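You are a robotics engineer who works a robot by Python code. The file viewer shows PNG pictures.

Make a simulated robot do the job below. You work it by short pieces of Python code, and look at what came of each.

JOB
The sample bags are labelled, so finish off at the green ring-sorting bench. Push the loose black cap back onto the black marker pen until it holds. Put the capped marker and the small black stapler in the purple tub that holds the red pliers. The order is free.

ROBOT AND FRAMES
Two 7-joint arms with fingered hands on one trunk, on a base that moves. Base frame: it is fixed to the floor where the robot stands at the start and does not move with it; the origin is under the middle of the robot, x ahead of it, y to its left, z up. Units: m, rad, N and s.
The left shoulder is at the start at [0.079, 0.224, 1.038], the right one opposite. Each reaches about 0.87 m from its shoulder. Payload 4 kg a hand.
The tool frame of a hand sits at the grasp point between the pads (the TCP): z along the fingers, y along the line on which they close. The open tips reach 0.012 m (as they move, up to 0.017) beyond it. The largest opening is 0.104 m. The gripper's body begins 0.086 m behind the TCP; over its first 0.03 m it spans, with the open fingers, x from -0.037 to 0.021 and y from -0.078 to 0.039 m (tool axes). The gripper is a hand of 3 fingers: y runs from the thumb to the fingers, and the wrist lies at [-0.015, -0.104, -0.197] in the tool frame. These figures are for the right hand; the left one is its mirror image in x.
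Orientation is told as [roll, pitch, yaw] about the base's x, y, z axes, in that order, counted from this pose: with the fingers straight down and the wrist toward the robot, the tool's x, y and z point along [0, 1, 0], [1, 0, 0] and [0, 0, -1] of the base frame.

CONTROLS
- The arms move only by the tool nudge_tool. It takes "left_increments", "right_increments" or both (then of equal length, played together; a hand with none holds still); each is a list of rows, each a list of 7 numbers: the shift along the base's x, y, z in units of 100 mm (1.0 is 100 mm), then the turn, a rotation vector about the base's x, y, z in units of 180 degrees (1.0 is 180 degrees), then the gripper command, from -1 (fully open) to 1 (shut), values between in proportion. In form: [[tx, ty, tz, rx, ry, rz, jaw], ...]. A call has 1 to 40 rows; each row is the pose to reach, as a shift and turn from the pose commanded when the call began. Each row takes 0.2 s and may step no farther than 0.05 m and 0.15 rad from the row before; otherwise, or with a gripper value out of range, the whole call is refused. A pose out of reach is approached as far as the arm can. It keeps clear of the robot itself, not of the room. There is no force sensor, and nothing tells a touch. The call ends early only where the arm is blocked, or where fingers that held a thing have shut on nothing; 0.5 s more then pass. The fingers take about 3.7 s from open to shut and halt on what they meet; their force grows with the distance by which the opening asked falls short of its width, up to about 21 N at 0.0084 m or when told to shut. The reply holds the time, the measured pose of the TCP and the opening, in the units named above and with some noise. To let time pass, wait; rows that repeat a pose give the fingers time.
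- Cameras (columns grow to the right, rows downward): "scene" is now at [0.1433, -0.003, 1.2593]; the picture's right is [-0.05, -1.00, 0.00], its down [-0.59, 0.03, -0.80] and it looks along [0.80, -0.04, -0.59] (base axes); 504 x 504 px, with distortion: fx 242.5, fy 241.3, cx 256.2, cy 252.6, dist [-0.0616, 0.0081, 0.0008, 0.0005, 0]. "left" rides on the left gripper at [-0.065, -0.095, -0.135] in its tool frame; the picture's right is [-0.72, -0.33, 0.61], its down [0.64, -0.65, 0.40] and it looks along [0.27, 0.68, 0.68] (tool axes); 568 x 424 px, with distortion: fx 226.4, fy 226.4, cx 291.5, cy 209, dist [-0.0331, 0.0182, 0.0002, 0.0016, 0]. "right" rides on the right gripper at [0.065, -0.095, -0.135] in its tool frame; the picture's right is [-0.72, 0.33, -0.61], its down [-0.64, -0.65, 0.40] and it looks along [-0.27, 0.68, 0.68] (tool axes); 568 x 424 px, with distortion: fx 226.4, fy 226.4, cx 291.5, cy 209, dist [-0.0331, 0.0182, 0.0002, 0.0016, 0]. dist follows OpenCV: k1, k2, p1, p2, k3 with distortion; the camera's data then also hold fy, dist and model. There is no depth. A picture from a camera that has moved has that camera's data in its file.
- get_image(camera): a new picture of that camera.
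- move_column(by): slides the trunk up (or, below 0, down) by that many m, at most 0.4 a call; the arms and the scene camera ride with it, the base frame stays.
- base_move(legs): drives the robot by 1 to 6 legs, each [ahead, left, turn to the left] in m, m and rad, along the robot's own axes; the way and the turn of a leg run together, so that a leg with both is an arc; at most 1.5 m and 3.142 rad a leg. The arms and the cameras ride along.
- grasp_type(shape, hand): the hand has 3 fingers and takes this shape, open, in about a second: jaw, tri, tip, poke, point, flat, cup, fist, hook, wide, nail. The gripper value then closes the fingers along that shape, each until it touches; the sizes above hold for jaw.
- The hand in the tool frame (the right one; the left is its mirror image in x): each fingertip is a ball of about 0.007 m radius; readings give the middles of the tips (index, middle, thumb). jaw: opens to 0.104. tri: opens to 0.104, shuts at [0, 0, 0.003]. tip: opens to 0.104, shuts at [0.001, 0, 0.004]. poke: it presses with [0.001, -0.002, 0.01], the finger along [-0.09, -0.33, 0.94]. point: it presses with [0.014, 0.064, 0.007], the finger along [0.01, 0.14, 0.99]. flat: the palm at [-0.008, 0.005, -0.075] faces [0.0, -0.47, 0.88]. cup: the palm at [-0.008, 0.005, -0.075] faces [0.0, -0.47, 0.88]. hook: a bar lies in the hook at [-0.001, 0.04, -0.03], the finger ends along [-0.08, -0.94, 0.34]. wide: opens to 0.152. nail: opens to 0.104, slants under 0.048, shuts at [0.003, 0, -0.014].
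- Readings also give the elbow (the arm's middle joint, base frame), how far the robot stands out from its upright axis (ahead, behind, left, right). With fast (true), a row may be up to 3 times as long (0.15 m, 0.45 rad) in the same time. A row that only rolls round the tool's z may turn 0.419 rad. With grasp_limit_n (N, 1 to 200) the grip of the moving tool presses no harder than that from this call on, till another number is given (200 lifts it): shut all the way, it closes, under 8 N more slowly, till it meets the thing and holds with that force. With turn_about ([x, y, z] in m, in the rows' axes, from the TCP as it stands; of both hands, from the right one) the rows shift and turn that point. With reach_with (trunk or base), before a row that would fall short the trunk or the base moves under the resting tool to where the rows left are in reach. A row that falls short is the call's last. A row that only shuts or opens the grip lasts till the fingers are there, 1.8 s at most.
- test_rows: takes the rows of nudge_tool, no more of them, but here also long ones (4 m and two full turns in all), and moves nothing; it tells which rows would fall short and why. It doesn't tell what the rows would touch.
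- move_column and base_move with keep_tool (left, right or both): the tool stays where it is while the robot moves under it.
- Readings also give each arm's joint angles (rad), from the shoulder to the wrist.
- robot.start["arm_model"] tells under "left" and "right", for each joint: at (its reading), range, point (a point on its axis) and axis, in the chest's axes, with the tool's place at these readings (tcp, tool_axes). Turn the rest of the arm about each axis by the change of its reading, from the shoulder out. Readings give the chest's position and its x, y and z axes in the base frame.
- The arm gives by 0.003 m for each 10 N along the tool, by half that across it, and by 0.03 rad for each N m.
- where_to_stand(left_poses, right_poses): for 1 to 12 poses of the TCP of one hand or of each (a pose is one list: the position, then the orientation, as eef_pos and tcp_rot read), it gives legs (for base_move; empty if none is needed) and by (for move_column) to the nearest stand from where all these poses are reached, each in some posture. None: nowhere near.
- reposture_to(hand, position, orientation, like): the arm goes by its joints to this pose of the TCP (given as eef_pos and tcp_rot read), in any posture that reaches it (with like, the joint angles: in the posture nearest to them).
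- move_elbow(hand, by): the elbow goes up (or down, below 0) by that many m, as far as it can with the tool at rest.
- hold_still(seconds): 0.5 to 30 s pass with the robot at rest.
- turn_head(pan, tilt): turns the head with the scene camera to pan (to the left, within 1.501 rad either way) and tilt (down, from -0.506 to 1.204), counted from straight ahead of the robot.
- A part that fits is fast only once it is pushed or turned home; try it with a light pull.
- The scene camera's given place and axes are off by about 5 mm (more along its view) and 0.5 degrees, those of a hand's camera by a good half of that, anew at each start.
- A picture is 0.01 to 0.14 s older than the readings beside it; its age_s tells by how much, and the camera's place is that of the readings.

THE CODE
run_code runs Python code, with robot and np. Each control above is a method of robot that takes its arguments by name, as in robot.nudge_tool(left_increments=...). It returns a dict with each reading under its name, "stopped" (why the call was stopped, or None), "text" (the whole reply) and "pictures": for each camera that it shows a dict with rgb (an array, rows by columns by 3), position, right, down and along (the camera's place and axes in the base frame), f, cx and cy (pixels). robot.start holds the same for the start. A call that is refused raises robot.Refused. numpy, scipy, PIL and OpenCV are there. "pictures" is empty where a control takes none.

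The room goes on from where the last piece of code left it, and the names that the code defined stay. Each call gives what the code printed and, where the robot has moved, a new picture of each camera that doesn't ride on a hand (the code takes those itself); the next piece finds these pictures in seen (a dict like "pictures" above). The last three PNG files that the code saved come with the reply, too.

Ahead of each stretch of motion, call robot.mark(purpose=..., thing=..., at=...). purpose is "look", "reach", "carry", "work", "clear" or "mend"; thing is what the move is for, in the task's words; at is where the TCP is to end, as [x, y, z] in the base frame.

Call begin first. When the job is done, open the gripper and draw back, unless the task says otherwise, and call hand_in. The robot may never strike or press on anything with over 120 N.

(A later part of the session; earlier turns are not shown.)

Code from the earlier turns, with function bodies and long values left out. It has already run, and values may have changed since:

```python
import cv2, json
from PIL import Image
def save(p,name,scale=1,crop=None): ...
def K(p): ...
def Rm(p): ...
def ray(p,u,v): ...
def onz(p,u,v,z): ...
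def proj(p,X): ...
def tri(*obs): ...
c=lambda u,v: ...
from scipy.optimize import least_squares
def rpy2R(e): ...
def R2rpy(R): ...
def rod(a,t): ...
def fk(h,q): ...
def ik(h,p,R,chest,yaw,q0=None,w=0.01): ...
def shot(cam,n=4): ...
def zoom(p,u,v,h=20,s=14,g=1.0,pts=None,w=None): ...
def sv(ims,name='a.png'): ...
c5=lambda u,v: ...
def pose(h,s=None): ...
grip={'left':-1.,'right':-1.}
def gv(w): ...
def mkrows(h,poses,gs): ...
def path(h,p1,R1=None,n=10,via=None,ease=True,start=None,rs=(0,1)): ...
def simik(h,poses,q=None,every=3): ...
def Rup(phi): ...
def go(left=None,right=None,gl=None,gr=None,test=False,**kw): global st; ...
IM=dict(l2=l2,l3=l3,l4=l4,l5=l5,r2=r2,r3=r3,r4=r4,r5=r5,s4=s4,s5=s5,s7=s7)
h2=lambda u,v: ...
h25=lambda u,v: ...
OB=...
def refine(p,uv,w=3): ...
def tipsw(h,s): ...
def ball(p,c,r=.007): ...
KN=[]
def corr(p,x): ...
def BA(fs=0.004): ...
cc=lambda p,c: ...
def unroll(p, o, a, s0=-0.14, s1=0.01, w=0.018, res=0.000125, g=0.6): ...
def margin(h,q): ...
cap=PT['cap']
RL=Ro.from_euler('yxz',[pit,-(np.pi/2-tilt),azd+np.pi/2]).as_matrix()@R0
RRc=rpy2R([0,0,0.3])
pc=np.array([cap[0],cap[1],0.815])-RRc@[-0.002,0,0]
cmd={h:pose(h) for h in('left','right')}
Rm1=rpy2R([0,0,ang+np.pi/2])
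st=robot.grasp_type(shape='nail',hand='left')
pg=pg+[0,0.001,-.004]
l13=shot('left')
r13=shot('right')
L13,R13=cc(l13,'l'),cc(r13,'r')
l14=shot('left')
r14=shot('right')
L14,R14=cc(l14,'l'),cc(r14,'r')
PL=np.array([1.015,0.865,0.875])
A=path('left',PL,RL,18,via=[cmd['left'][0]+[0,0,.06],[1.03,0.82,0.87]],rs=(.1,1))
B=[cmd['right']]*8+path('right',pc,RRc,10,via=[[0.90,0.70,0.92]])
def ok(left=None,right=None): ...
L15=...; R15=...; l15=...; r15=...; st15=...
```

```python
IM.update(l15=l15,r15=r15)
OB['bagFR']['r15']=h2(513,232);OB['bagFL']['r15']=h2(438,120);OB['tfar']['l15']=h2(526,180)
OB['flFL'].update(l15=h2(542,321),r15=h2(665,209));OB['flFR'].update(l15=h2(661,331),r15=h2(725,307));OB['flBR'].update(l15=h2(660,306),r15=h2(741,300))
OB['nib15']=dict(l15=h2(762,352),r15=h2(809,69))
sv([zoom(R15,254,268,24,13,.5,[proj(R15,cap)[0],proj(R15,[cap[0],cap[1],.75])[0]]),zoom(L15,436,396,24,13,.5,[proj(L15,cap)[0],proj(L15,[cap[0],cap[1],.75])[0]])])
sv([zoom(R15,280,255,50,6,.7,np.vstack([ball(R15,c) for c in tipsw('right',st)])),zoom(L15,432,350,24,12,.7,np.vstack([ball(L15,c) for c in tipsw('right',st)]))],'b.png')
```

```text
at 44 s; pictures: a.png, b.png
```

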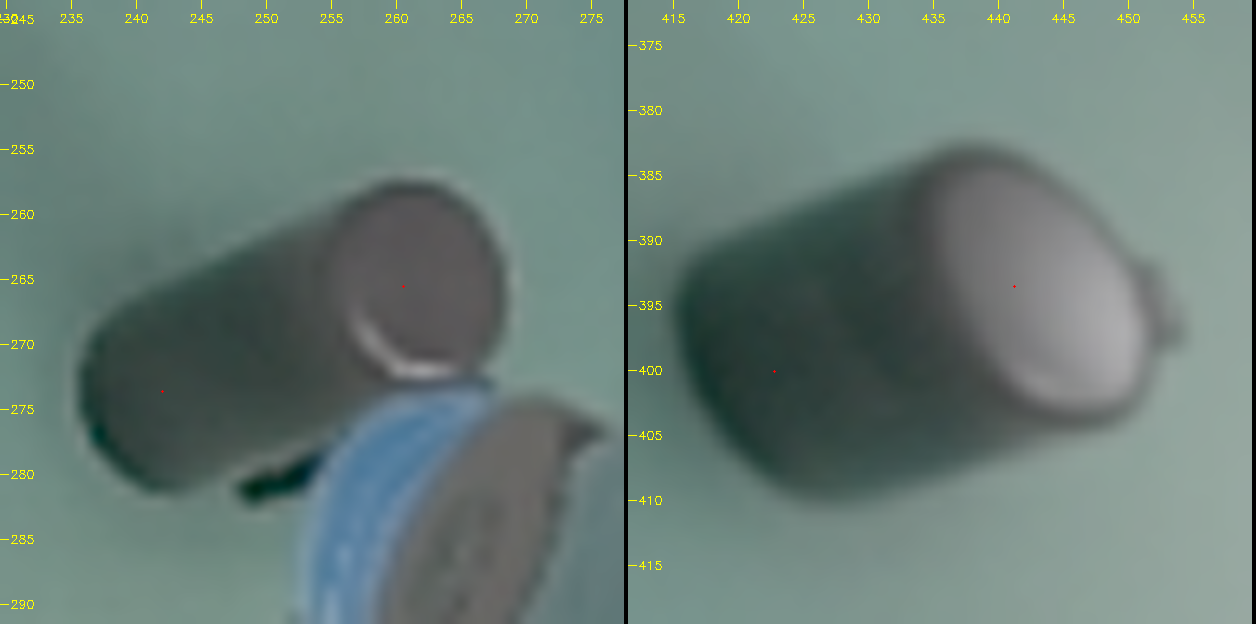

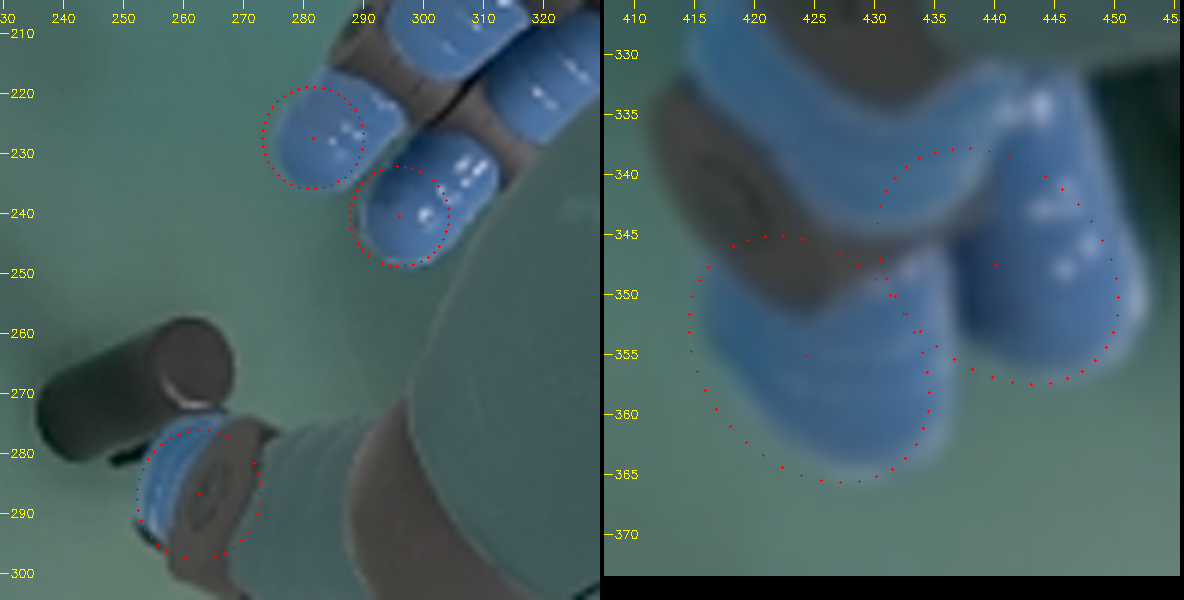

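```python
OB['cap'].update(r15=(261.6,265.0),l15=(442.6,393.4))
OB['capb']=dict(r15=(242.2,274.0),l15=(423.9,400.2))
T=tipsw('right',st15)
KN+=[('r15',T[0],(282.8,228.6),1),('r15',T[1],(297.2,241),1),('l15',T[0],(426.4,354.7),1.3),('l15',T[1],(442.4,347),1.3)]
CAL,PT=BA();cap=PT['cap']
L15,R15=cc(l15,'l'),cc(r15,'r')
X,e=tri((R15,261.6,265.0),(L15,442.6,393.4));p,R=pose('right');print(X,e,'in tool',R.T@(X-p))
```

```text
bagFR [1.0999 0.8987 0.7492] [0.1 0.2 0.3 0.2 0.1 0.3 0.1 0.4]
bagFL [1.1063 0.9978 0.7495] [0.2 0.2 0.6 0.2 0.3 0.3 0.  0.2]
tfar [1.9177 0.9253 0.7522] [0.3 0.4 0.2 0.5 0.5 0.  0.2]
flFL [1.3616 0.8874 0.751 ] [0.1 0.4 0.1 0.3 0.2 0.3 0.5 0.5 0.1]
flFR [1.3416 0.7568 0.7516] [0.2 0.5 0.1 0.3 0.3 0.3 0.4 0.5 0.3]
flBR [1.3903 0.749  0.7538] [0.6 0.2 0.6 0.2 0.3 0.2 0.8 0.6]
strip [0.9893 0.5938 0.8211] [0.  0.1]
nib [1.1104 0.7769 0.7558] [0.3 0.4 0.4 0.1 0.2 0.6]
cap [0.9353 0.744  0.7844] [0.3 0.3 0.1 0.2 0. ]
hole [1.3698 0.7615 0.7526] [0.4 0.5 0.1 0.3 0.1]
nib15 [1.0184 0.8179 0.9412] [0. 0.]
capb [0.9353 0.7433 0.7486] [0.1 0.1]
l5 [ 0.1 -0. ] l5 [ 1.2 -0.2] l5 [0.2 1.1] r5 [0.7 0.4] r5 [ 0.3 -0.2] r5 [2.3 0.9] r5 [-0.2  0.6] r5 [-0.1  0.7] r5 [0.5 0.1] r15 [-0.6 -0.7] r15 [-0.6 -0.2] l15 [-1.   0.5] l15 [-1.3  0.4] 
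 27.171247613419744 {'l': array([ 0.0014,  0.0038,  0.003 , -0.0045,  0.004 , -0.0081,  0.0001]), 'r': array([ 0.0047,  0.0001,  0.0009, -0.0007, -0.0024,  0.004 ,  0.0002]), 's': array([-0.0019, -0.0027,  0.002 , -0.0103, -0.0018, -0.0014,  0.0021])} 
sd {'l': array([0.0006, 0.0006, 0.001 , 0.0022, 0.0022, 0.0021, 0.0029]), 'r': array([0.0005, 0.0007, 0.0013, 0.0024, 0.0019, 0.0017, 0.0032]), 's': array([0.0032, 0.0029, 0.0049, 0.0034, 0.0038, 0.0037, 0.0053])} {'bagFR': array([0.0007, 0.0008, 0.001 ]), 'bagFL': array([0.0008, 0.001 , 0.0011]), 'tfar': array([0.0055, 0.0022, 0.0031]), 'flFL': array([0.0016, 0.001 , 0.0014]), 'flFR': array([0.0015, 0.0008, 0.0015]), 'flBR': array([0.0018, 0.0009, 0.0016]), 'strip': array([0.0113, 0.0014, 0.0141]), 'nib': array([0.0007, 0.0006, 0.0012]), 'cap': array([0.0006, 0.0005, 0.0007]), 'hole': array([0.0019, 0.0009, 0.0018]), 'nib15': array([0.0012, 0.0006, 0.0008]), 'capb': array([0.0007, 0.0007, 0.0015])}
[0.9352 0.744  0.7852] [0.0, 0.0] in tool [-0.0017  0.0008  0.0291]
at 44 s; pictures: none, as the robot has not moved
```

```python
pcg=np.array([pc[0],pc[1],0.772])+RRc@[0.0003,0.0018,0]
go(right=path('right',pcg,RRc,6),gr=gv(0.028))
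go(right=[(pcg,RRc)]*2,gr=1,grasp_limit_n=7)
l16=shot('left');r16=shot('right');L16,R16=cc(l16,'l'),cc(r16,'r');print(tipsw('right',st))
sv([zoom(R16,280,250,44,8,.6),zoom(L16,430,385,44,8,.6)])
```

```text
right pos [0.9381 0.7472 0.7721] err mm [1.8 0.9 0.1] rot err [-0.003  0.002 -0.003] w 0.0277 
  tips [[0.0059, 0.0206, 0.0041], [-0.0109, 0.0208, 0.0038], [0.0007, -0.022, 0.0035]] 
  q [0.752, 0.295, -1.141, 1.845, 0.274, -1.417, 1.005] elb [0.7361, 0.4012, 0.9279]
stopped None chest [0.4711, 0.706, 1.1471]
["right joints allow a turn about the tool's z of: [1.047, -3.665]"]
right pos [0.938  0.7472 0.7723] err mm [1.7 0.9 0.3] rot err [-0.003  0.002 -0.003] w 0.0071 
  tips [[0.0059, 0.0097, 0.0035], [-0.0106, 0.0099, 0.004], [-0.0002, -0.0143, 0.0033]] 
  q [0.752, 0.295, -1.141, 1.847, 0.274, -1.417, 1.005] elb [0.7361, 0.4012, 0.9279]
stopped None chest [0.471, 0.706, 1.1471]
["right joints allow a turn about the tool's z of: [1.047, -3.665]"]
[[0.9455 0.7557 0.7688]
 [0.9506 0.74   0.7683]
 [0.9244 0.7428 0.769 ]]
at 48 s; pictures: scene, a.png
```

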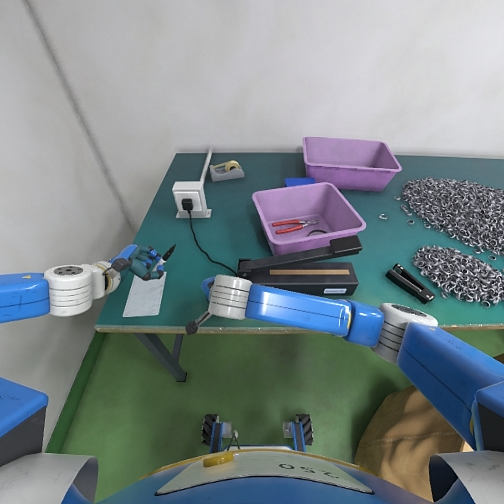

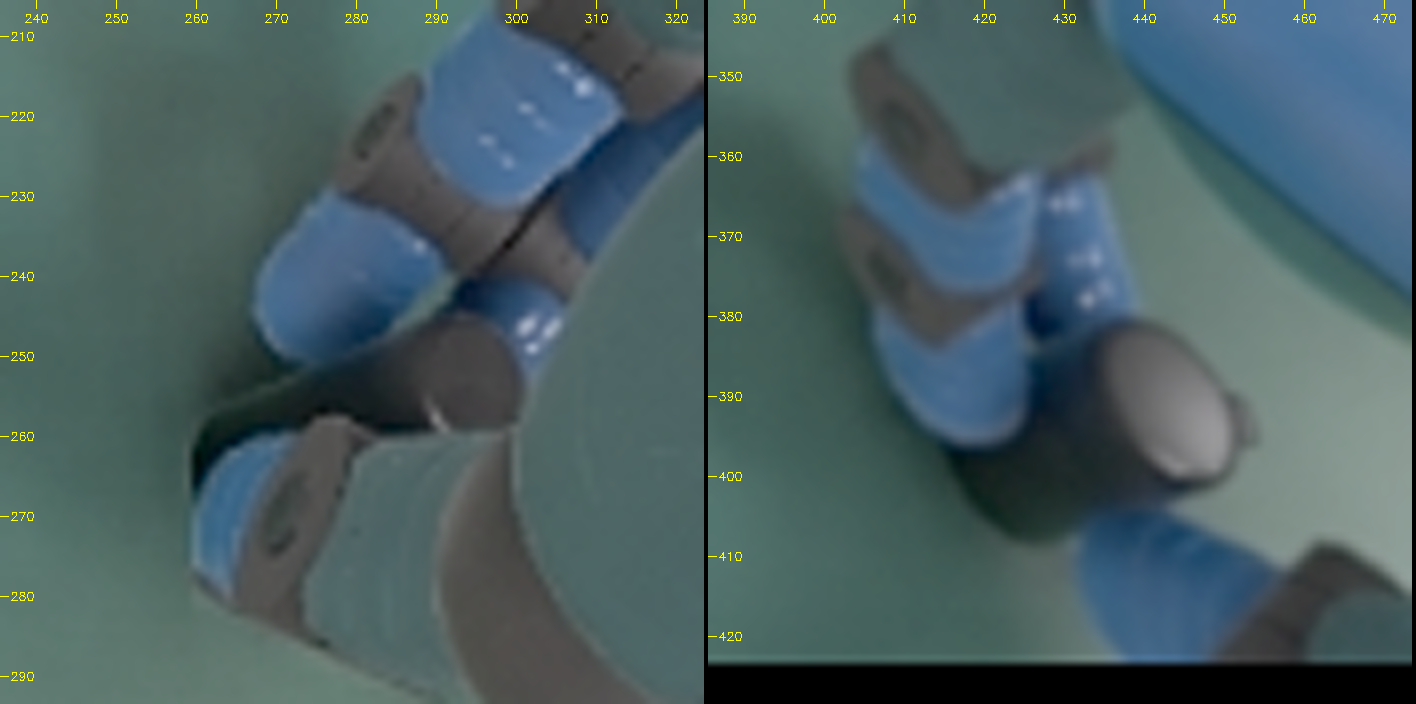

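```python
def edges(p,o,a,stations,sides=(-1,1),win=.002,ch=None):
    # silhouette edges of a round body; stations = [(s, radius)]
    v=o-p['position'];n=np.cross(a,v);n/=np.linalg.norm(n);out=[];im=p['rgb'].astype(np.float32)
    for s,r in stations:
        for sd in sides:
            t=np.arange(r-win,r+win,.00005)*sd;X=o+(s+np.array([-.0007,0,.0007]))[:,None,None]*a+t[None,:,None]*n
            uv=proj(p,X.reshape(-1,3)).reshape(3,-1,2).astype(np.float32)
            c=cv2.remap(im,uv[...,0],uv[...,1],cv2.INTER_CUBIC).mean(0)
            c=cv2.GaussianBlur(c,(1,0),0,sigmaY=5);g=np.linalg.norm(np.gradient(c,axis=0),axis=1);i=g[5:-5].argmax()+5
            out.append((p,uv[1,i],r,s,sd,t[i],g[i]))
    return out
def fitline(E,o,a,prior=.2,dr=True):
    u=np.cross(a,[0.3,.5,.1]);u/=np.linalg.norm(u);w=np.cross(a,u);RY=[ray(e[0],*map(float,e[1])) for e in E]
    def ln(z): b=a+z[2]*u+z[3]*w;return o+z[0]*u+z[1]*w,b/np.linalg.norm(b)
    def f(z):
        O,A=ln(z);r=[]
        for e,(c,d) in zip(E,RY):
            n=np.cross(A,d);n/=np.linalg.norm(n);r.append(((c-O)@n-e[4]*(e[2]+z[4]))/.0002)
        return np.r_[r,z[:2]/.01,z[2:4]/prior,z[4]/(.001 if dr else .00001)]
    s=least_squares(f,np.zeros(5),loss='soft_l1',x_scale=.001);O,A=ln(s.x)
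    return O,A,round(s.x[4]*1e3,2),round(float(np.median(np.abs(s.fun[:-5]))*.2),3)
mn=PT['nib15'];me=tri((L15,*h2(627,455)),(R15,*h2(643,75)))[0];d=(mn-me)/np.linalg.norm(mn-me);print(d,-RL[:,0])
BAR=[(s,.0063) for s in np.arange(-.049,-.033,.002)];NECK=[(s,.0055) for s in np.arange(-.026,-.019,.002)];TAIL=[(s,.0063) for s in np.arange(-.124,-.113,.003)]
Image.fromarray(np.vstack([unroll(p,mn,d)[0] for p in(L15,R15,L16)])).save('a.png')
for it in range(2):
    mn,d,*e=fitline(edges(L15,mn,d,BAR+NECK)+edges(R15,mn,d,BAR+NECK+TAIL),mn,d);print(mn,d,e)
Image.fromarray(np.vstack([unroll(p,mn,d)[0] for p in(L15,R15,L16)])).save('a.png')
p,R=pose('left',st15);print('in left tool',R.T@(mn-p),R.T@d)
```

```text
[ 0.1256 -0.6983  0.7047] [ 0.1919 -0.6912  0.6967]
[1.0187 0.818  0.9412] [ 0.1172 -0.701   0.7034] [np.float64(0.0), 0.197]
[1.0187 0.818  0.9412] [ 0.1177 -0.701   0.7034] [np.float64(0.01), 0.197]
in left tool [-0.0778 -0.006  -0.0163] [-0.9969 -0.0771 -0.0142]
at 48 s; pictures: a.png
```

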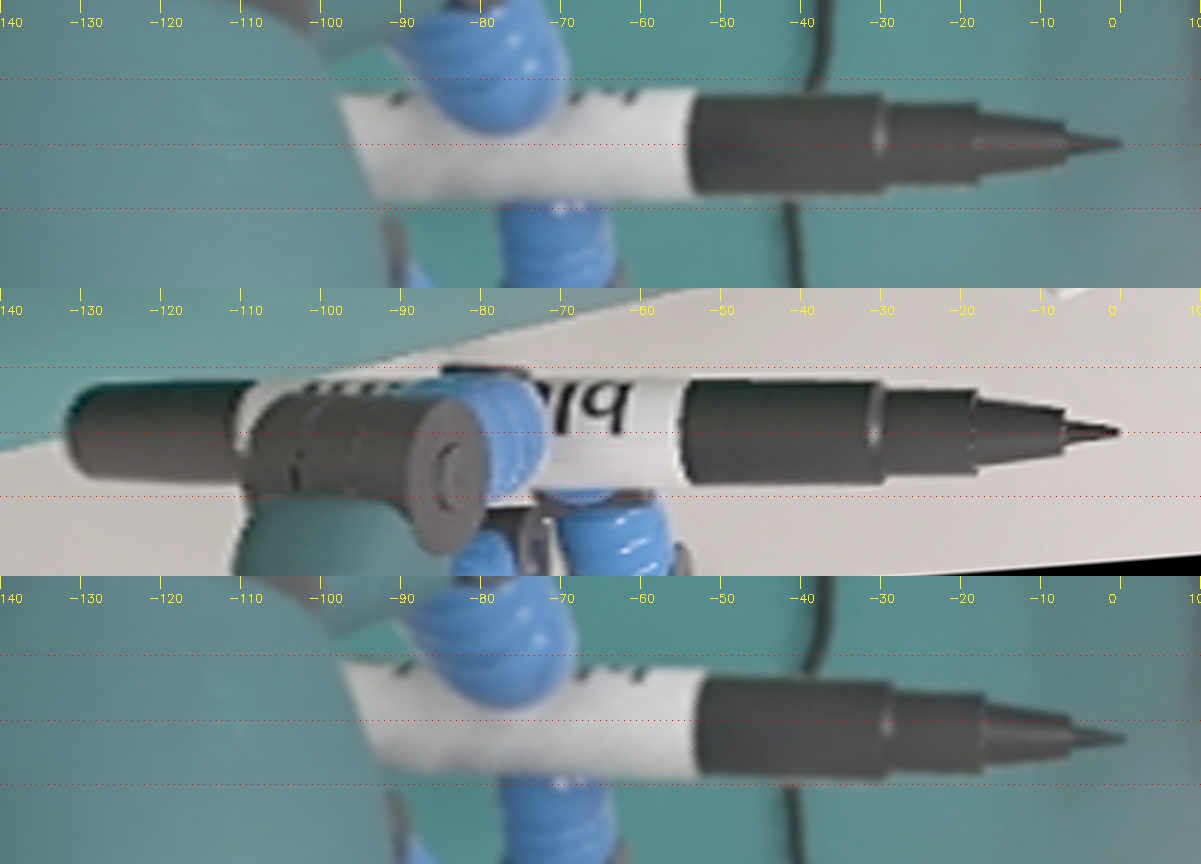

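```python
print(st['left_gripper_width'],st['left_fingertips'],st['left_eef_pos'],st['left_tcp_rot'],st15['left_eef_pos'],st15['left_tcp_rot'])
sv([zoom(p,328,222,66,3,.7) for p in(l14,l15,l16)]);save(r16,'b.png',2)
```

```text
0.0084 [[-0.0037, 0.01, -0.0145], [0.0091, -0.002, -0.0588], [-0.0033, -0.0127, -0.0144]] [1.0124, 0.8623, 0.8755] [-0.769, -0.001, 0.276] [1.0124, 0.8625, 0.8754] [-0.769, -0.001, 0.276]
at 48 s; pictures: a.png, b.png
```

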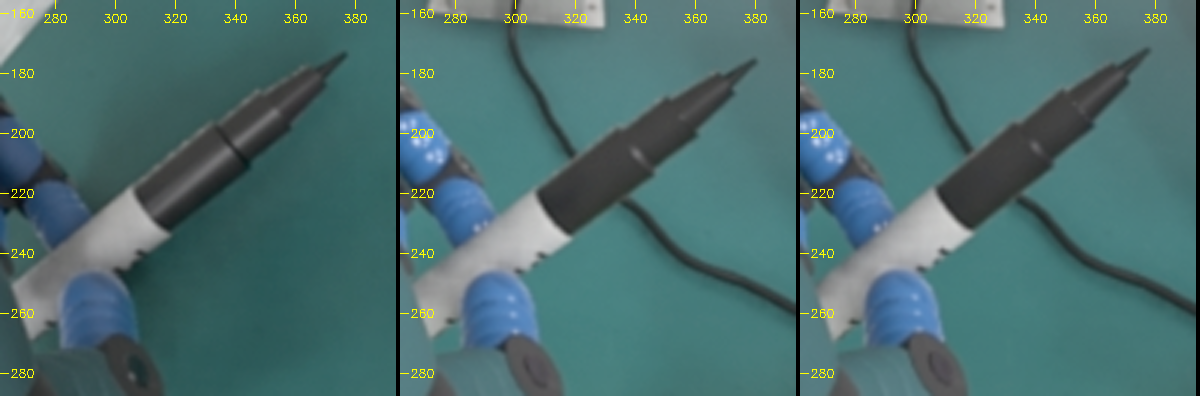

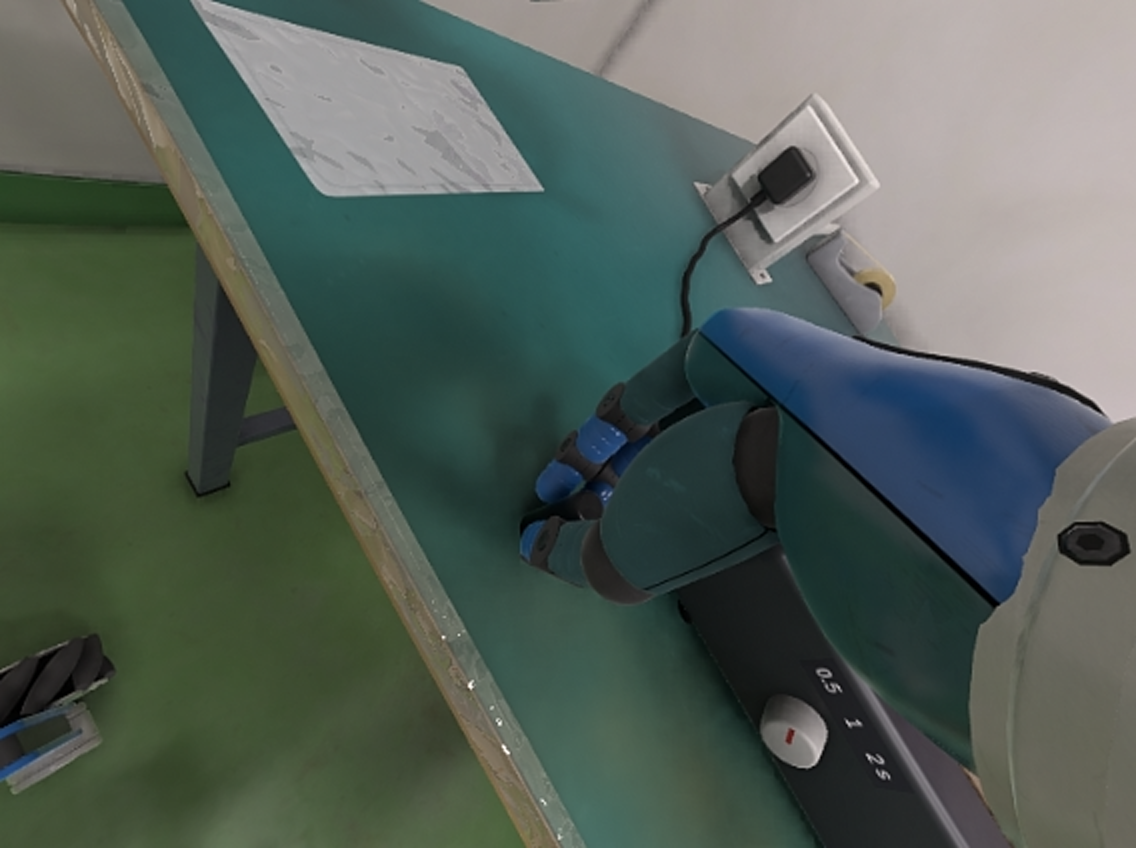

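```python
def align(R,a_from,a_to):
    c=np.cross(a_from,a_to);s=np.linalg.norm(c);return R if s<1e-9 else rod(c/s,np.arctan2(s,a_from@a_to))@R
mouth_t=np.array([-0.002,-0.002,0.0223]);capax_t=np.array([0,0,1.])
pLc,RLc=pose('left');d1=RLc@np.array([-1,-0.045,-0.02]);d1/=np.linalg.norm(d1);mn1=pLc+RLc@[-0.078,-0.004,-0.017]
CH=np.array(st['chest position'])
RR=align(rpy2R([0,0,1.1]),np.array([0,0,1.]),d1);PR=mn1+0.014*d1-RR@mouth_t;print(PR,RR)
B=path('right',PR,RR,20,via=[pcg+[0,0,.09],[0.97,0.72,0.96],PR+.05*d1],rs=(.15,.9));simik('right',B,every=2)
for p,R in B[8:]:
    hp=p+np.array([[0,0,.022],[.012,.02,0],[.02,.045,-.04],[.02,.045,-.09],[0.01,-.045,-.03],[.065,-.095,-.135]])@R.T
    seg=mn1+np.outer(np.linspace(-.13,0,27),d1);print(round(np.linalg.norm(hp[:,None]-seg,axis=2).min(),3),end=' ')
print(ok(right=B))
```

```text
[1.0252 0.7955 0.9697] [[-0.8527  0.501  -0.1479]
 [ 0.2742  0.6702  0.6896]
 [ 0.4446  0.5475 -0.7089]]
0 [0.936 0.746 0.782] [ 0.76  0.3  -1.13  1.85  0.29 -1.43  1.  ] 0.0 0.0 elb [0.74 0.4  0.93] wr [0.84 0.7  0.98]
2 [0.939 0.745 0.81 ] [ 0.79  0.3  -1.09  1.89  0.33 -1.49  0.98] 0.0 0.0 elb [0.75 0.4  0.94] wr [0.84 0.7  1.01]
4 [0.944 0.743 0.845] [ 0.81  0.33 -1.01  1.95  0.41 -1.47  0.92] 0.0 0.0 elb [0.75 0.39 0.95] wr [0.85 0.68 1.04]
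6 [0.955 0.741 0.883] [ 0.81  0.4  -0.91  1.99  0.55 -1.34  0.81] 0.0 0.0 elb [0.75 0.37 0.96] wr [0.87 0.65 1.07]
8 [0.97  0.741 0.92 ] [ 0.81  0.45 -0.82  1.97  0.74 -1.18  0.66] 0.0 0.0 elb [0.75 0.35 0.97] wr [0.89 0.61 1.09]
10 [0.987 0.746 0.95 ] [ 0.82  0.47 -0.74  1.89  0.97 -1.03  0.45] 0.0 0.0 elb [0.75 0.34 0.97] wr [0.92 0.59 1.09]
12 [1.004 0.756 0.97 ] [ 0.83  0.44 -0.68  1.77  1.21 -0.93  0.19] 0.0 0.0 elb [0.76 0.35 0.97] wr [0.96 0.57 1.09]
14 [1.017 0.768 0.98 ] [ 0.82  0.37 -0.62  1.62  1.44 -0.91 -0.11] 0.0 0.0 elb [0.76 0.37 0.97] wr [0.99 0.57 1.08]
16 [1.024 0.781 0.979] [ 0.81  0.28 -0.56  1.48  1.61 -0.94 -0.37] 0.0 0.0 elb [0.76 0.4  0.96] wr [1.01 0.57 1.06]
18 [1.026 0.792 0.973] [ 0.82  0.26 -0.58  1.45  1.63 -0.92 -0.39] 0.0 0.0 elb [0.76 0.4  0.96] wr [1.02 0.58 1.05]
19 [1.025 0.795 0.97 ] [ 0.82  0.25 -0.59  1.44  1.62 -0.91 -0.4 ] 0.0 0.0 elb [0.76 0.41 0.95] wr [1.01 0.59 1.05]
0.063 0.065 0.061 0.06 0.055 0.048 0.043 0.037 0.031 0.026 0.02 0.015 True
at 48 s; pictures: scene
```

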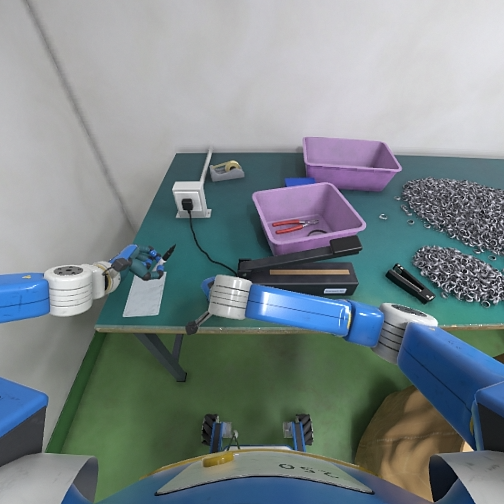

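```python
robot.mark(purpose='carry',thing='loose black cap',at=list(map(float,PR)))
go(right=[(pcg+[0,0,.001],RRc),(pcg+[0,0,.004],RRc)]+B,grasp_limit_n=13)
def look():
    global Lc,Rc,Sc
    Lc,Rc,Sc=cc(shot('left'),'l'),cc(shot('right'),'r'),cc(shot('scene'),'s');HIST.append((Lc,Rc,Sc,st))
    print('hist',len(HIST)-1,'wL',st['left_gripper_width'],st['left_fingertips'],'wR',st['right_gripper_width'],st['left_eef_pos'],st['right_eef_pos'])
HIST=[];look()
sv([zoom(Lc,380,170,90,4,.6),zoom(Rc,262,265,60,5,.6)]);save(Sc,'b.png',8,(110,190,250,300))
```

```text
right pos [1.0259 0.7965 0.9688] err mm [ 0.7  1.  -0.9] rot err [0.003 0.001 0.002] w 0.0075 
  tips [[0.0061, 0.0081, 0.0034], [-0.0106, 0.0099, 0.004], [0.0002, -0.0131, 0.0031]] 
  q [0.836, 0.279, -0.62, 1.459, 1.656, -0.881, -0.393] elb [0.7634, 0.4001, 0.9583]
stopped None chest [0.4714, 0.7058, 1.1468]
["right joints allow a turn about the tool's z of: [3.316, -1.396]"]
hist 0 wL 0.0089 [[-0.0048, 0.0096, -0.0148], [0.0091, -0.002, -0.0588], [-0.0036, -0.0135, -0.0139]] wR 0.0075 [1.0124, 0.8622, 0.8755] [1.0259, 0.7965, 0.9688]
at 53 s; pictures: scene, a.png, b.png
```

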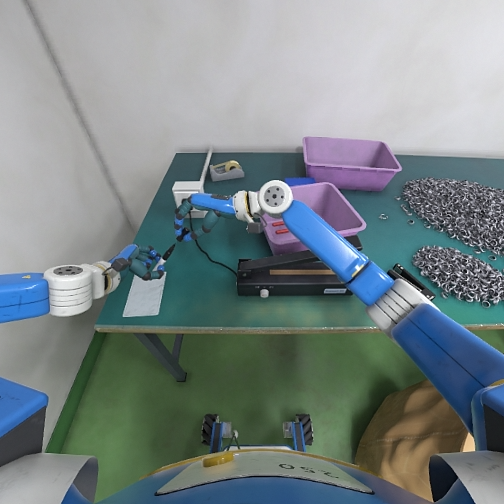

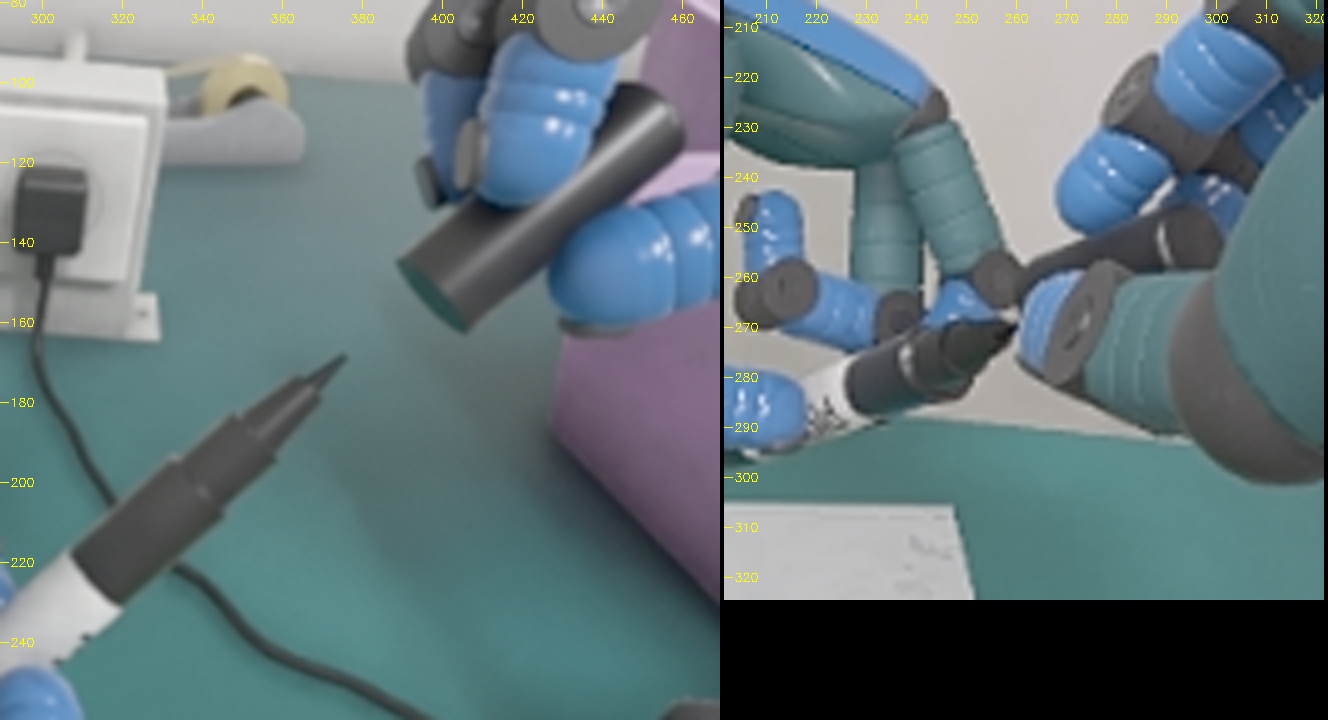

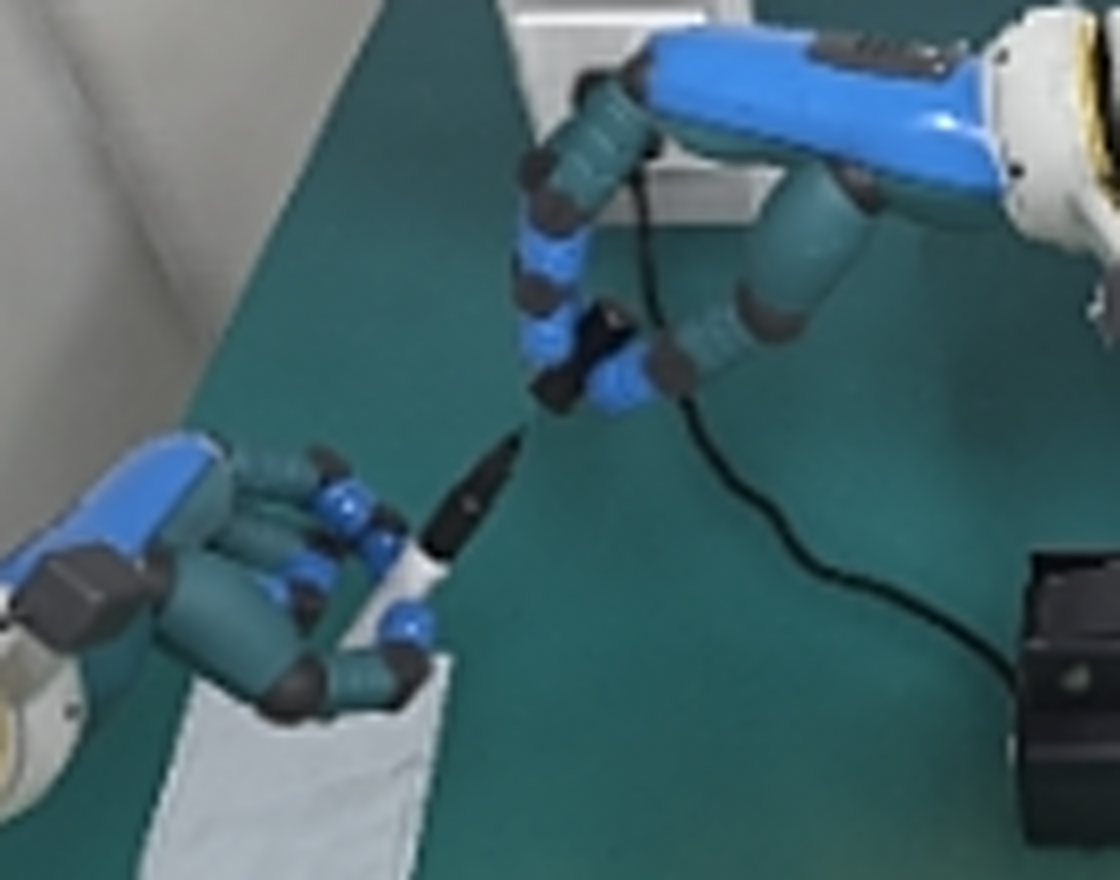

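```python
def show(o,a,name='a.png',s0=-.075,s1=.065):
    ims=[]
    for p in(Lc,Rc,Sc):
        im,n=unroll(p,o,a,s0,s1,.02);ims.append(im);print('n',n)
    Image.fromarray(np.vstack(ims)).save(name)
show(mn1,d1)
sv([zoom(Rc,262,266,32,13,.55,w=48)],'b.png')
```

```text
n [0.6437 0.6113 0.4604]
n [-0.4191  0.6055  0.6765]
n [0.3768 0.702  0.6043]
at 53 s; pictures: a.png, b.png
```

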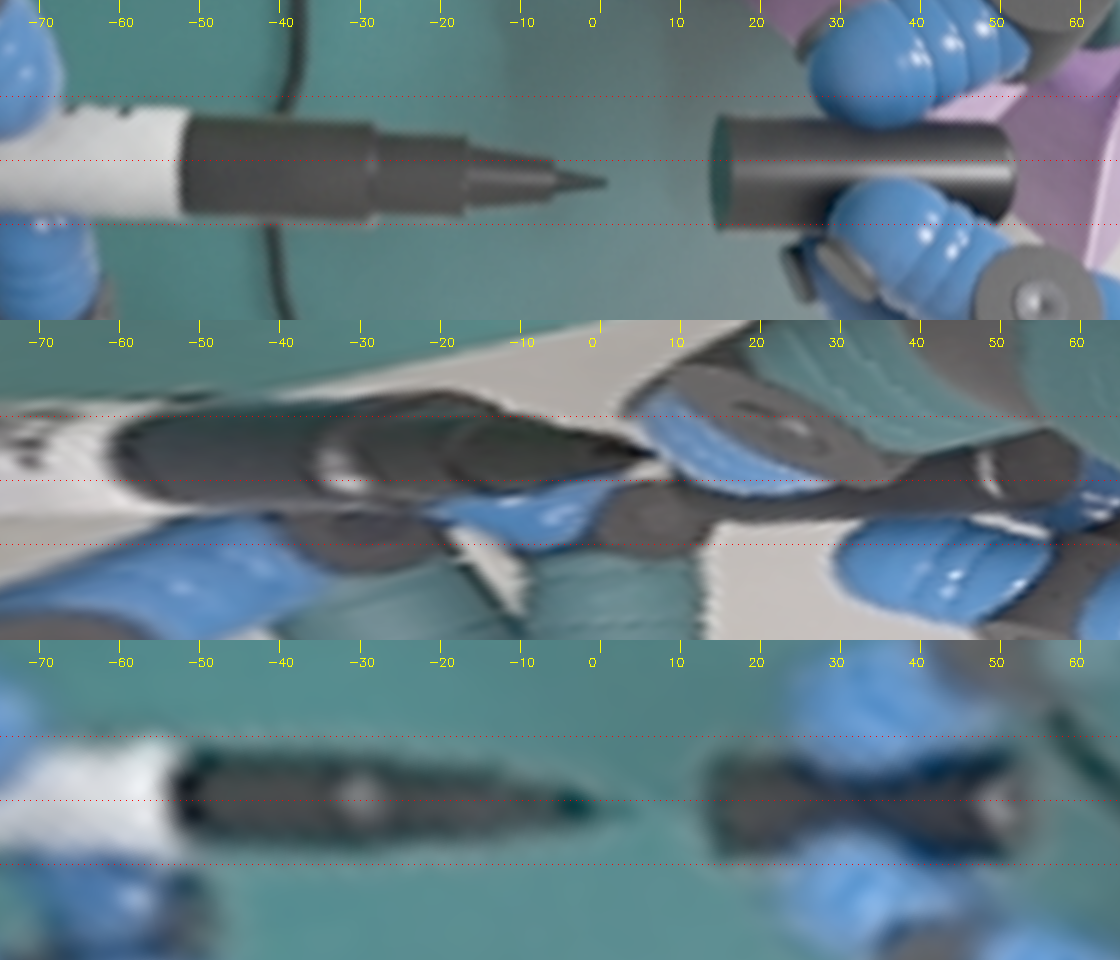

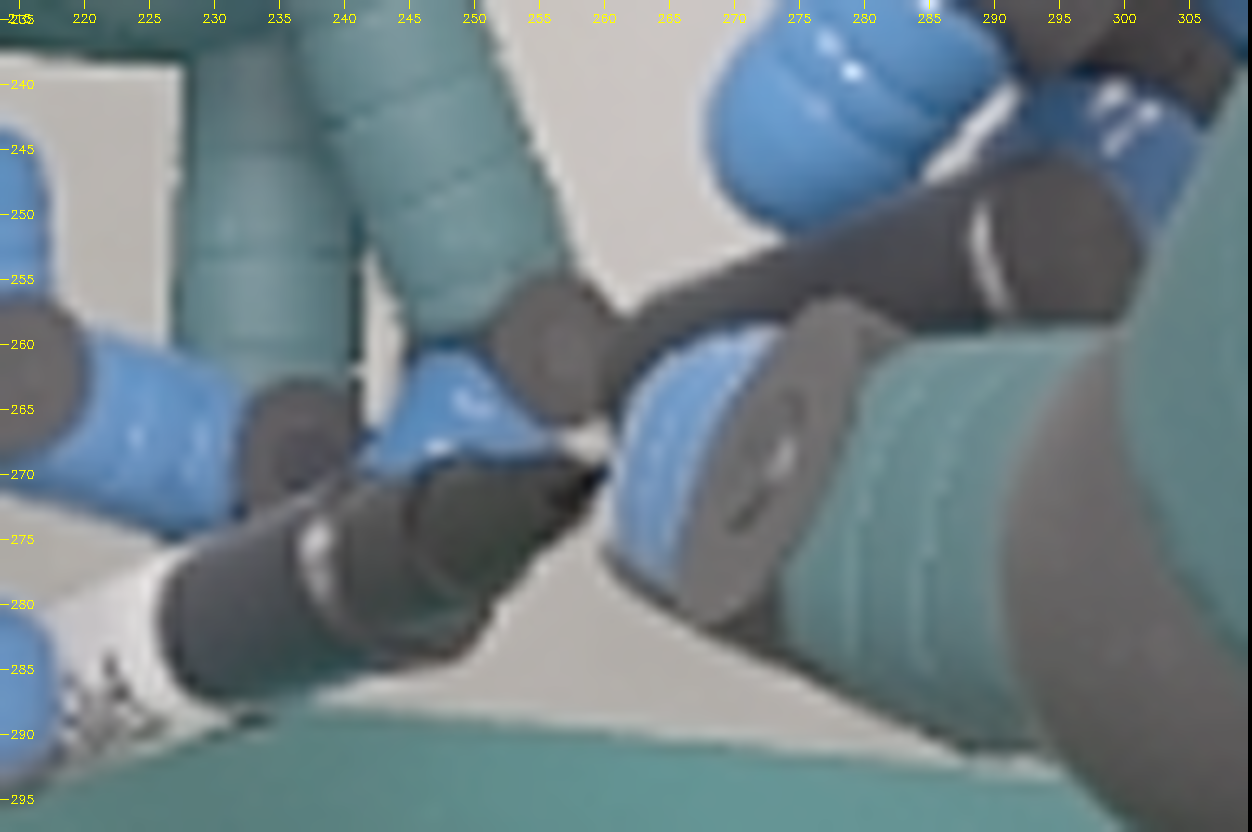

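```python
def lines(o,a,obsL,obsR):
    # each obs: two (s,t) points in mm of the unrolled picture -> plane through the camera; the two planes meet in the axis
    N=[]
    for p,ob in((Lc,obsL),(Rc,obsR)):
        c=p['position'];n=np.cross(a,o-c);n/=np.linalg.norm(n);X=[o+s*1e-3*a+t*1e-3*n for s,t in ob]
        m=np.cross(X[0]-c,X[1]-c);m/=np.linalg.norm(m);N.append((m,m@c))
    A=np.cross(N[0][0],N[1][0]);A/=np.linalg.norm(A);A*=np.sign(A@a)
    # anchor: first point of the left picture
    c=Lc['position'];n=np.cross(a,o-c);n/=np.linalg.norm(n);v=o+obsL[0][0]*1e-3*a+obsL[0][1]*1e-3*n-c
    return c+v*(N[1][1]-N[1][0]@c)/(N[1][0]@v),A
mn2,d2=lines(mn1,d1,[(1,2.9),(-50,.6)],[(5,-3.5),(-50,-3.4)])
cm,ca=lines(mn1,d1,[(15.2,1.75),(48,2.3)],[(15,-1.75),(50,-3.1)])
p,R=pose('left');print(mn2,d2,'left tool',R.T@(mn2-p),R.T@d2)
p,R=pose('right');print(cm,ca,'right tool',R.T@(cm-p),R.T@ca)
E=edges(Lc,cm,ca,[(s,.007) for s in np.arange(.002,.009,.001)],win=.0012)+edges(Lc,cm,ca,[(s,.007) for s in list(np.arange(.009,.013,.001))+list(np.arange(.027,.032,.001))],sides=(-1,),win=.0012)+edges(Rc,cm,ca,[(s,.007) for s in list(np.arange(.002,.014,.001))+[.029,.03,.031]],sides=(1,),win=.0012)
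print([(round(e[3]*1e3),round(e[5]*1e3,2)) for e in E])
cm,ca,*e=fitline(E,cm,ca);print(cm,ca,e,'right tool',R.T@(cm-p),R.T@ca)
show(mn2,d2)
```

```text
[1.0267 0.8175 0.9414] [ 0.1953 -0.6705  0.7158] left tool [-0.0796  0.0016 -0.0147] [-0.9996  0.006  -0.0287]
[1.0262 0.8078 0.9523] [ 0.1985 -0.6986  0.6874] right tool [-0.0046 -0.0013  0.0194] [-0.0523  0.0089 -0.9986]
[(2, np.float64(-7.35)), (2, np.float64(7.05)), (3, np.float64(-7.25)), (3, np.float64(7.0)), (4, np.float64(-7.25)), (4, np.float64(7.0)), (5, np.float64(-7.2)), (5, np.float64(7.05)), (6, np.float64(-7.3)), (6, np.float64(7.0)), (7, np.float64(-7.3)), (7, np.float64(7.05)), (8, np.float64(-7.4)), (8, np.float64(6.9)), (9, np.float64(-7.4)), (10, np.float64(-7.45)), (11, np.float64(-7.4)), (12, np.float64(-7.45)), (27, np.float64(-7.5)), (28, np.float64(-7.55)), (29, np.float64(-7.45)), (30, np.float64(-7.5)), (31, np.float64(-7.55)), (32, np.float64(-7.45)), (2, np.float64(7.6)), (3, np.float64(7.6)), (4, np.float64(7.55)), (5, np.float64(7.6)), (6, np.float64(7.6)), (7, np.float64(7.6)), (8, np.float64(7.6)), (9, np.float64(7.65)), (10, np.float64(7.6)), (11, np.float64(7.5)), (12, np.float64(7.35)), (13, np.float64(7.05)), (29, np.float64(7.65)), (30, np.float64(7.7)), (31, np.float64(7.5))]
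[1.0258 0.8079 0.9525] [ 0.1907 -0.7019  0.6863] [np.float64(0.13), 0.048] right tool [-0.0041 -0.0014  0.0194] [-0.0471  0.0021 -0.9989]
n [0.6235 0.6482 0.437 ]
n [-0.3875  0.6177  0.6843]
n [0.3496 0.7295 0.5879]
at 53 s; pictures: a.png
```

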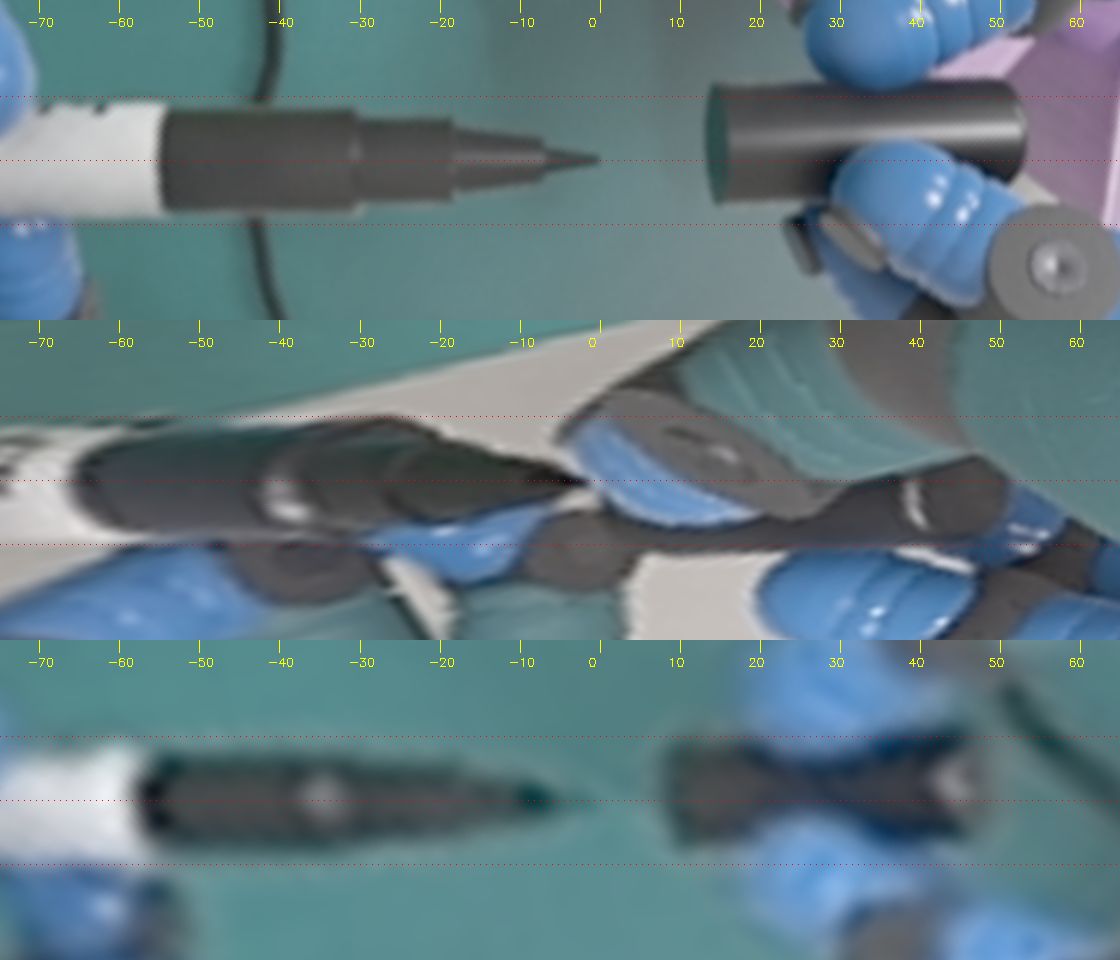

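```python
p,R=pose('right');mouth_t=R.T@(cm-p);capax_t=R.T@ca
def cap_cmd(mouth,axis):
    p,R=pose('right');R2=align(R,R@capax_t,axis);p2=mouth-R2@mouth_t
    return cmd['right'][0]+(p2-p),R2@R.T@cmd['right'][1]
robot.mark(purpose='work',thing='black cap onto the black marker pen',at=list(map(float,cap_cmd(mn2-.031*d2,d2)[0])))
go(right=[cap_cmd(mn2+s*d2,d2) for s in(.010,.005,.001,-.003,-.006)])
look();show(mn2,d2)
```

```text
right pos [1.0252 0.8102 0.9541] err mm [ 0.2  0.4 -0.6] rot err [-0.001  0.001 -0.001] w 0.0075 
  tips [[0.0061, 0.0081, 0.0034], [-0.0106, 0.0099, 0.004], [0.0002, -0.0131, 0.0031]] 
  q [0.857, 0.257, -0.656, 1.428, 1.62, -0.876, -0.382] elb [0.7712, 0.4061, 0.9638]
stopped None chest [0.4714, 0.7059, 1.1468]
["right joints allow a turn about the tool's z of: [3.142, -1.222]"]
hist 1 wL 0.0085 [[-0.0024, 0.0098, -0.015], [0.0091, -0.002, -0.0588], [-0.0048, -0.013, -0.0142]] wR 0.0075 [1.0124, 0.8623, 0.8755] [1.0252, 0.8102, 0.9541]
n [0.6239 0.6481 0.4368]
n [-0.3586  0.6305  0.6884]
n [0.3497 0.7295 0.5878]
at 55 s; pictures: scene, a.png
```

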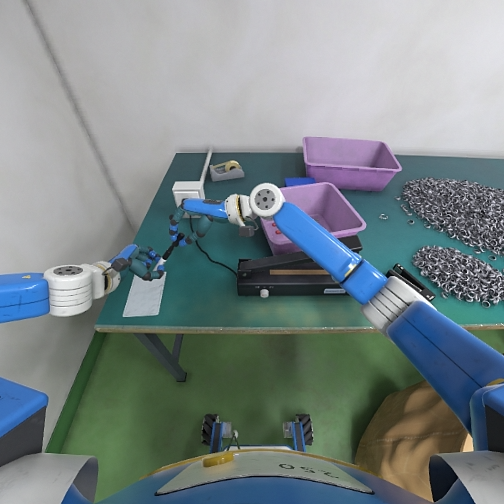

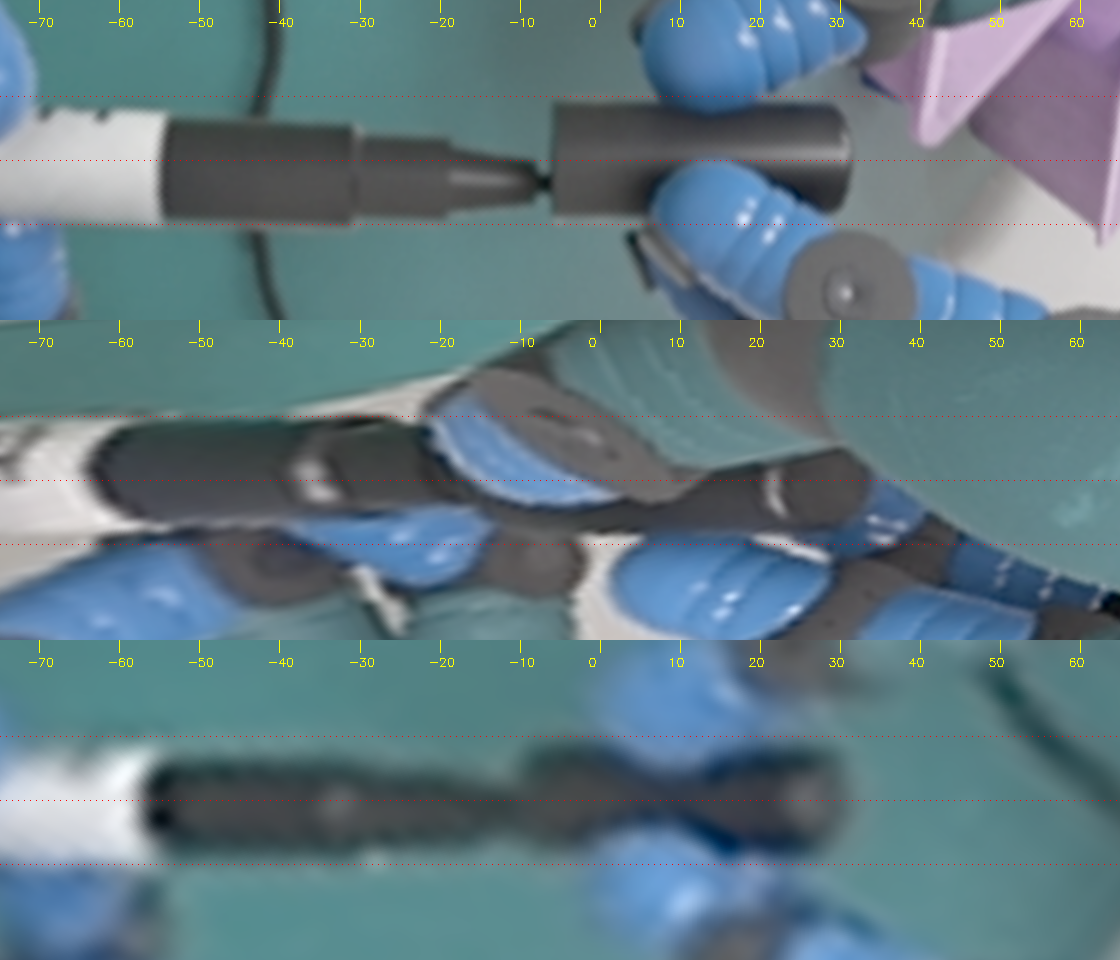

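```python
mn3,d3=lines(mn2,d2,[(0,3.1),(-50,1.1)],[(-20,-1.9),(-55,-.75)]);p,R=pose('left');print(mn3,d3,R.T@d3)
go(right=[cap_cmd(mn3+s*d3,d3) for s in(-.010,-.015,-.019,-.022)])
look();show(mn3,d3,s0=-.09,s1=.05)
```

```text
[1.0327 0.8174 0.9404] [ 0.2696 -0.6654  0.6961] [-0.9969  0.0787 -0.0039]
right pos [1.0284 0.8194 0.9433] err mm [ 0.2 -1.5  1.1] rot err [ 0.001 -0.001  0.004] w 0.0066 
  tips [[0.0054, 0.0074, 0.0034], [-0.0106, 0.0099, 0.004], [0.0002, -0.0114, 0.0022]] 
  q [0.883, 0.195, -0.641, 1.293, 1.702, -0.941, -0.475] elb [0.7759, 0.4296, 0.9651]
stopped None chest [0.4714, 0.706, 1.1468]
["right joints allow a turn about the tool's z of: [2.967, -0.873]"]
hist 2 wL 0.0083 [[-0.0027, 0.0097, -0.0142], [0.0091, -0.002, -0.0588], [-0.0032, -0.0135, -0.0144]] wR 0.0066 [1.0124, 0.8628, 0.8751] [1.0284, 0.8194, 0.9433]
n [0.6033 0.6801 0.4165]
n [-0.3613  0.6002  0.7136]
n [0.3352 0.7425 0.5799]
at 56 s; pictures: scene, a.png
```

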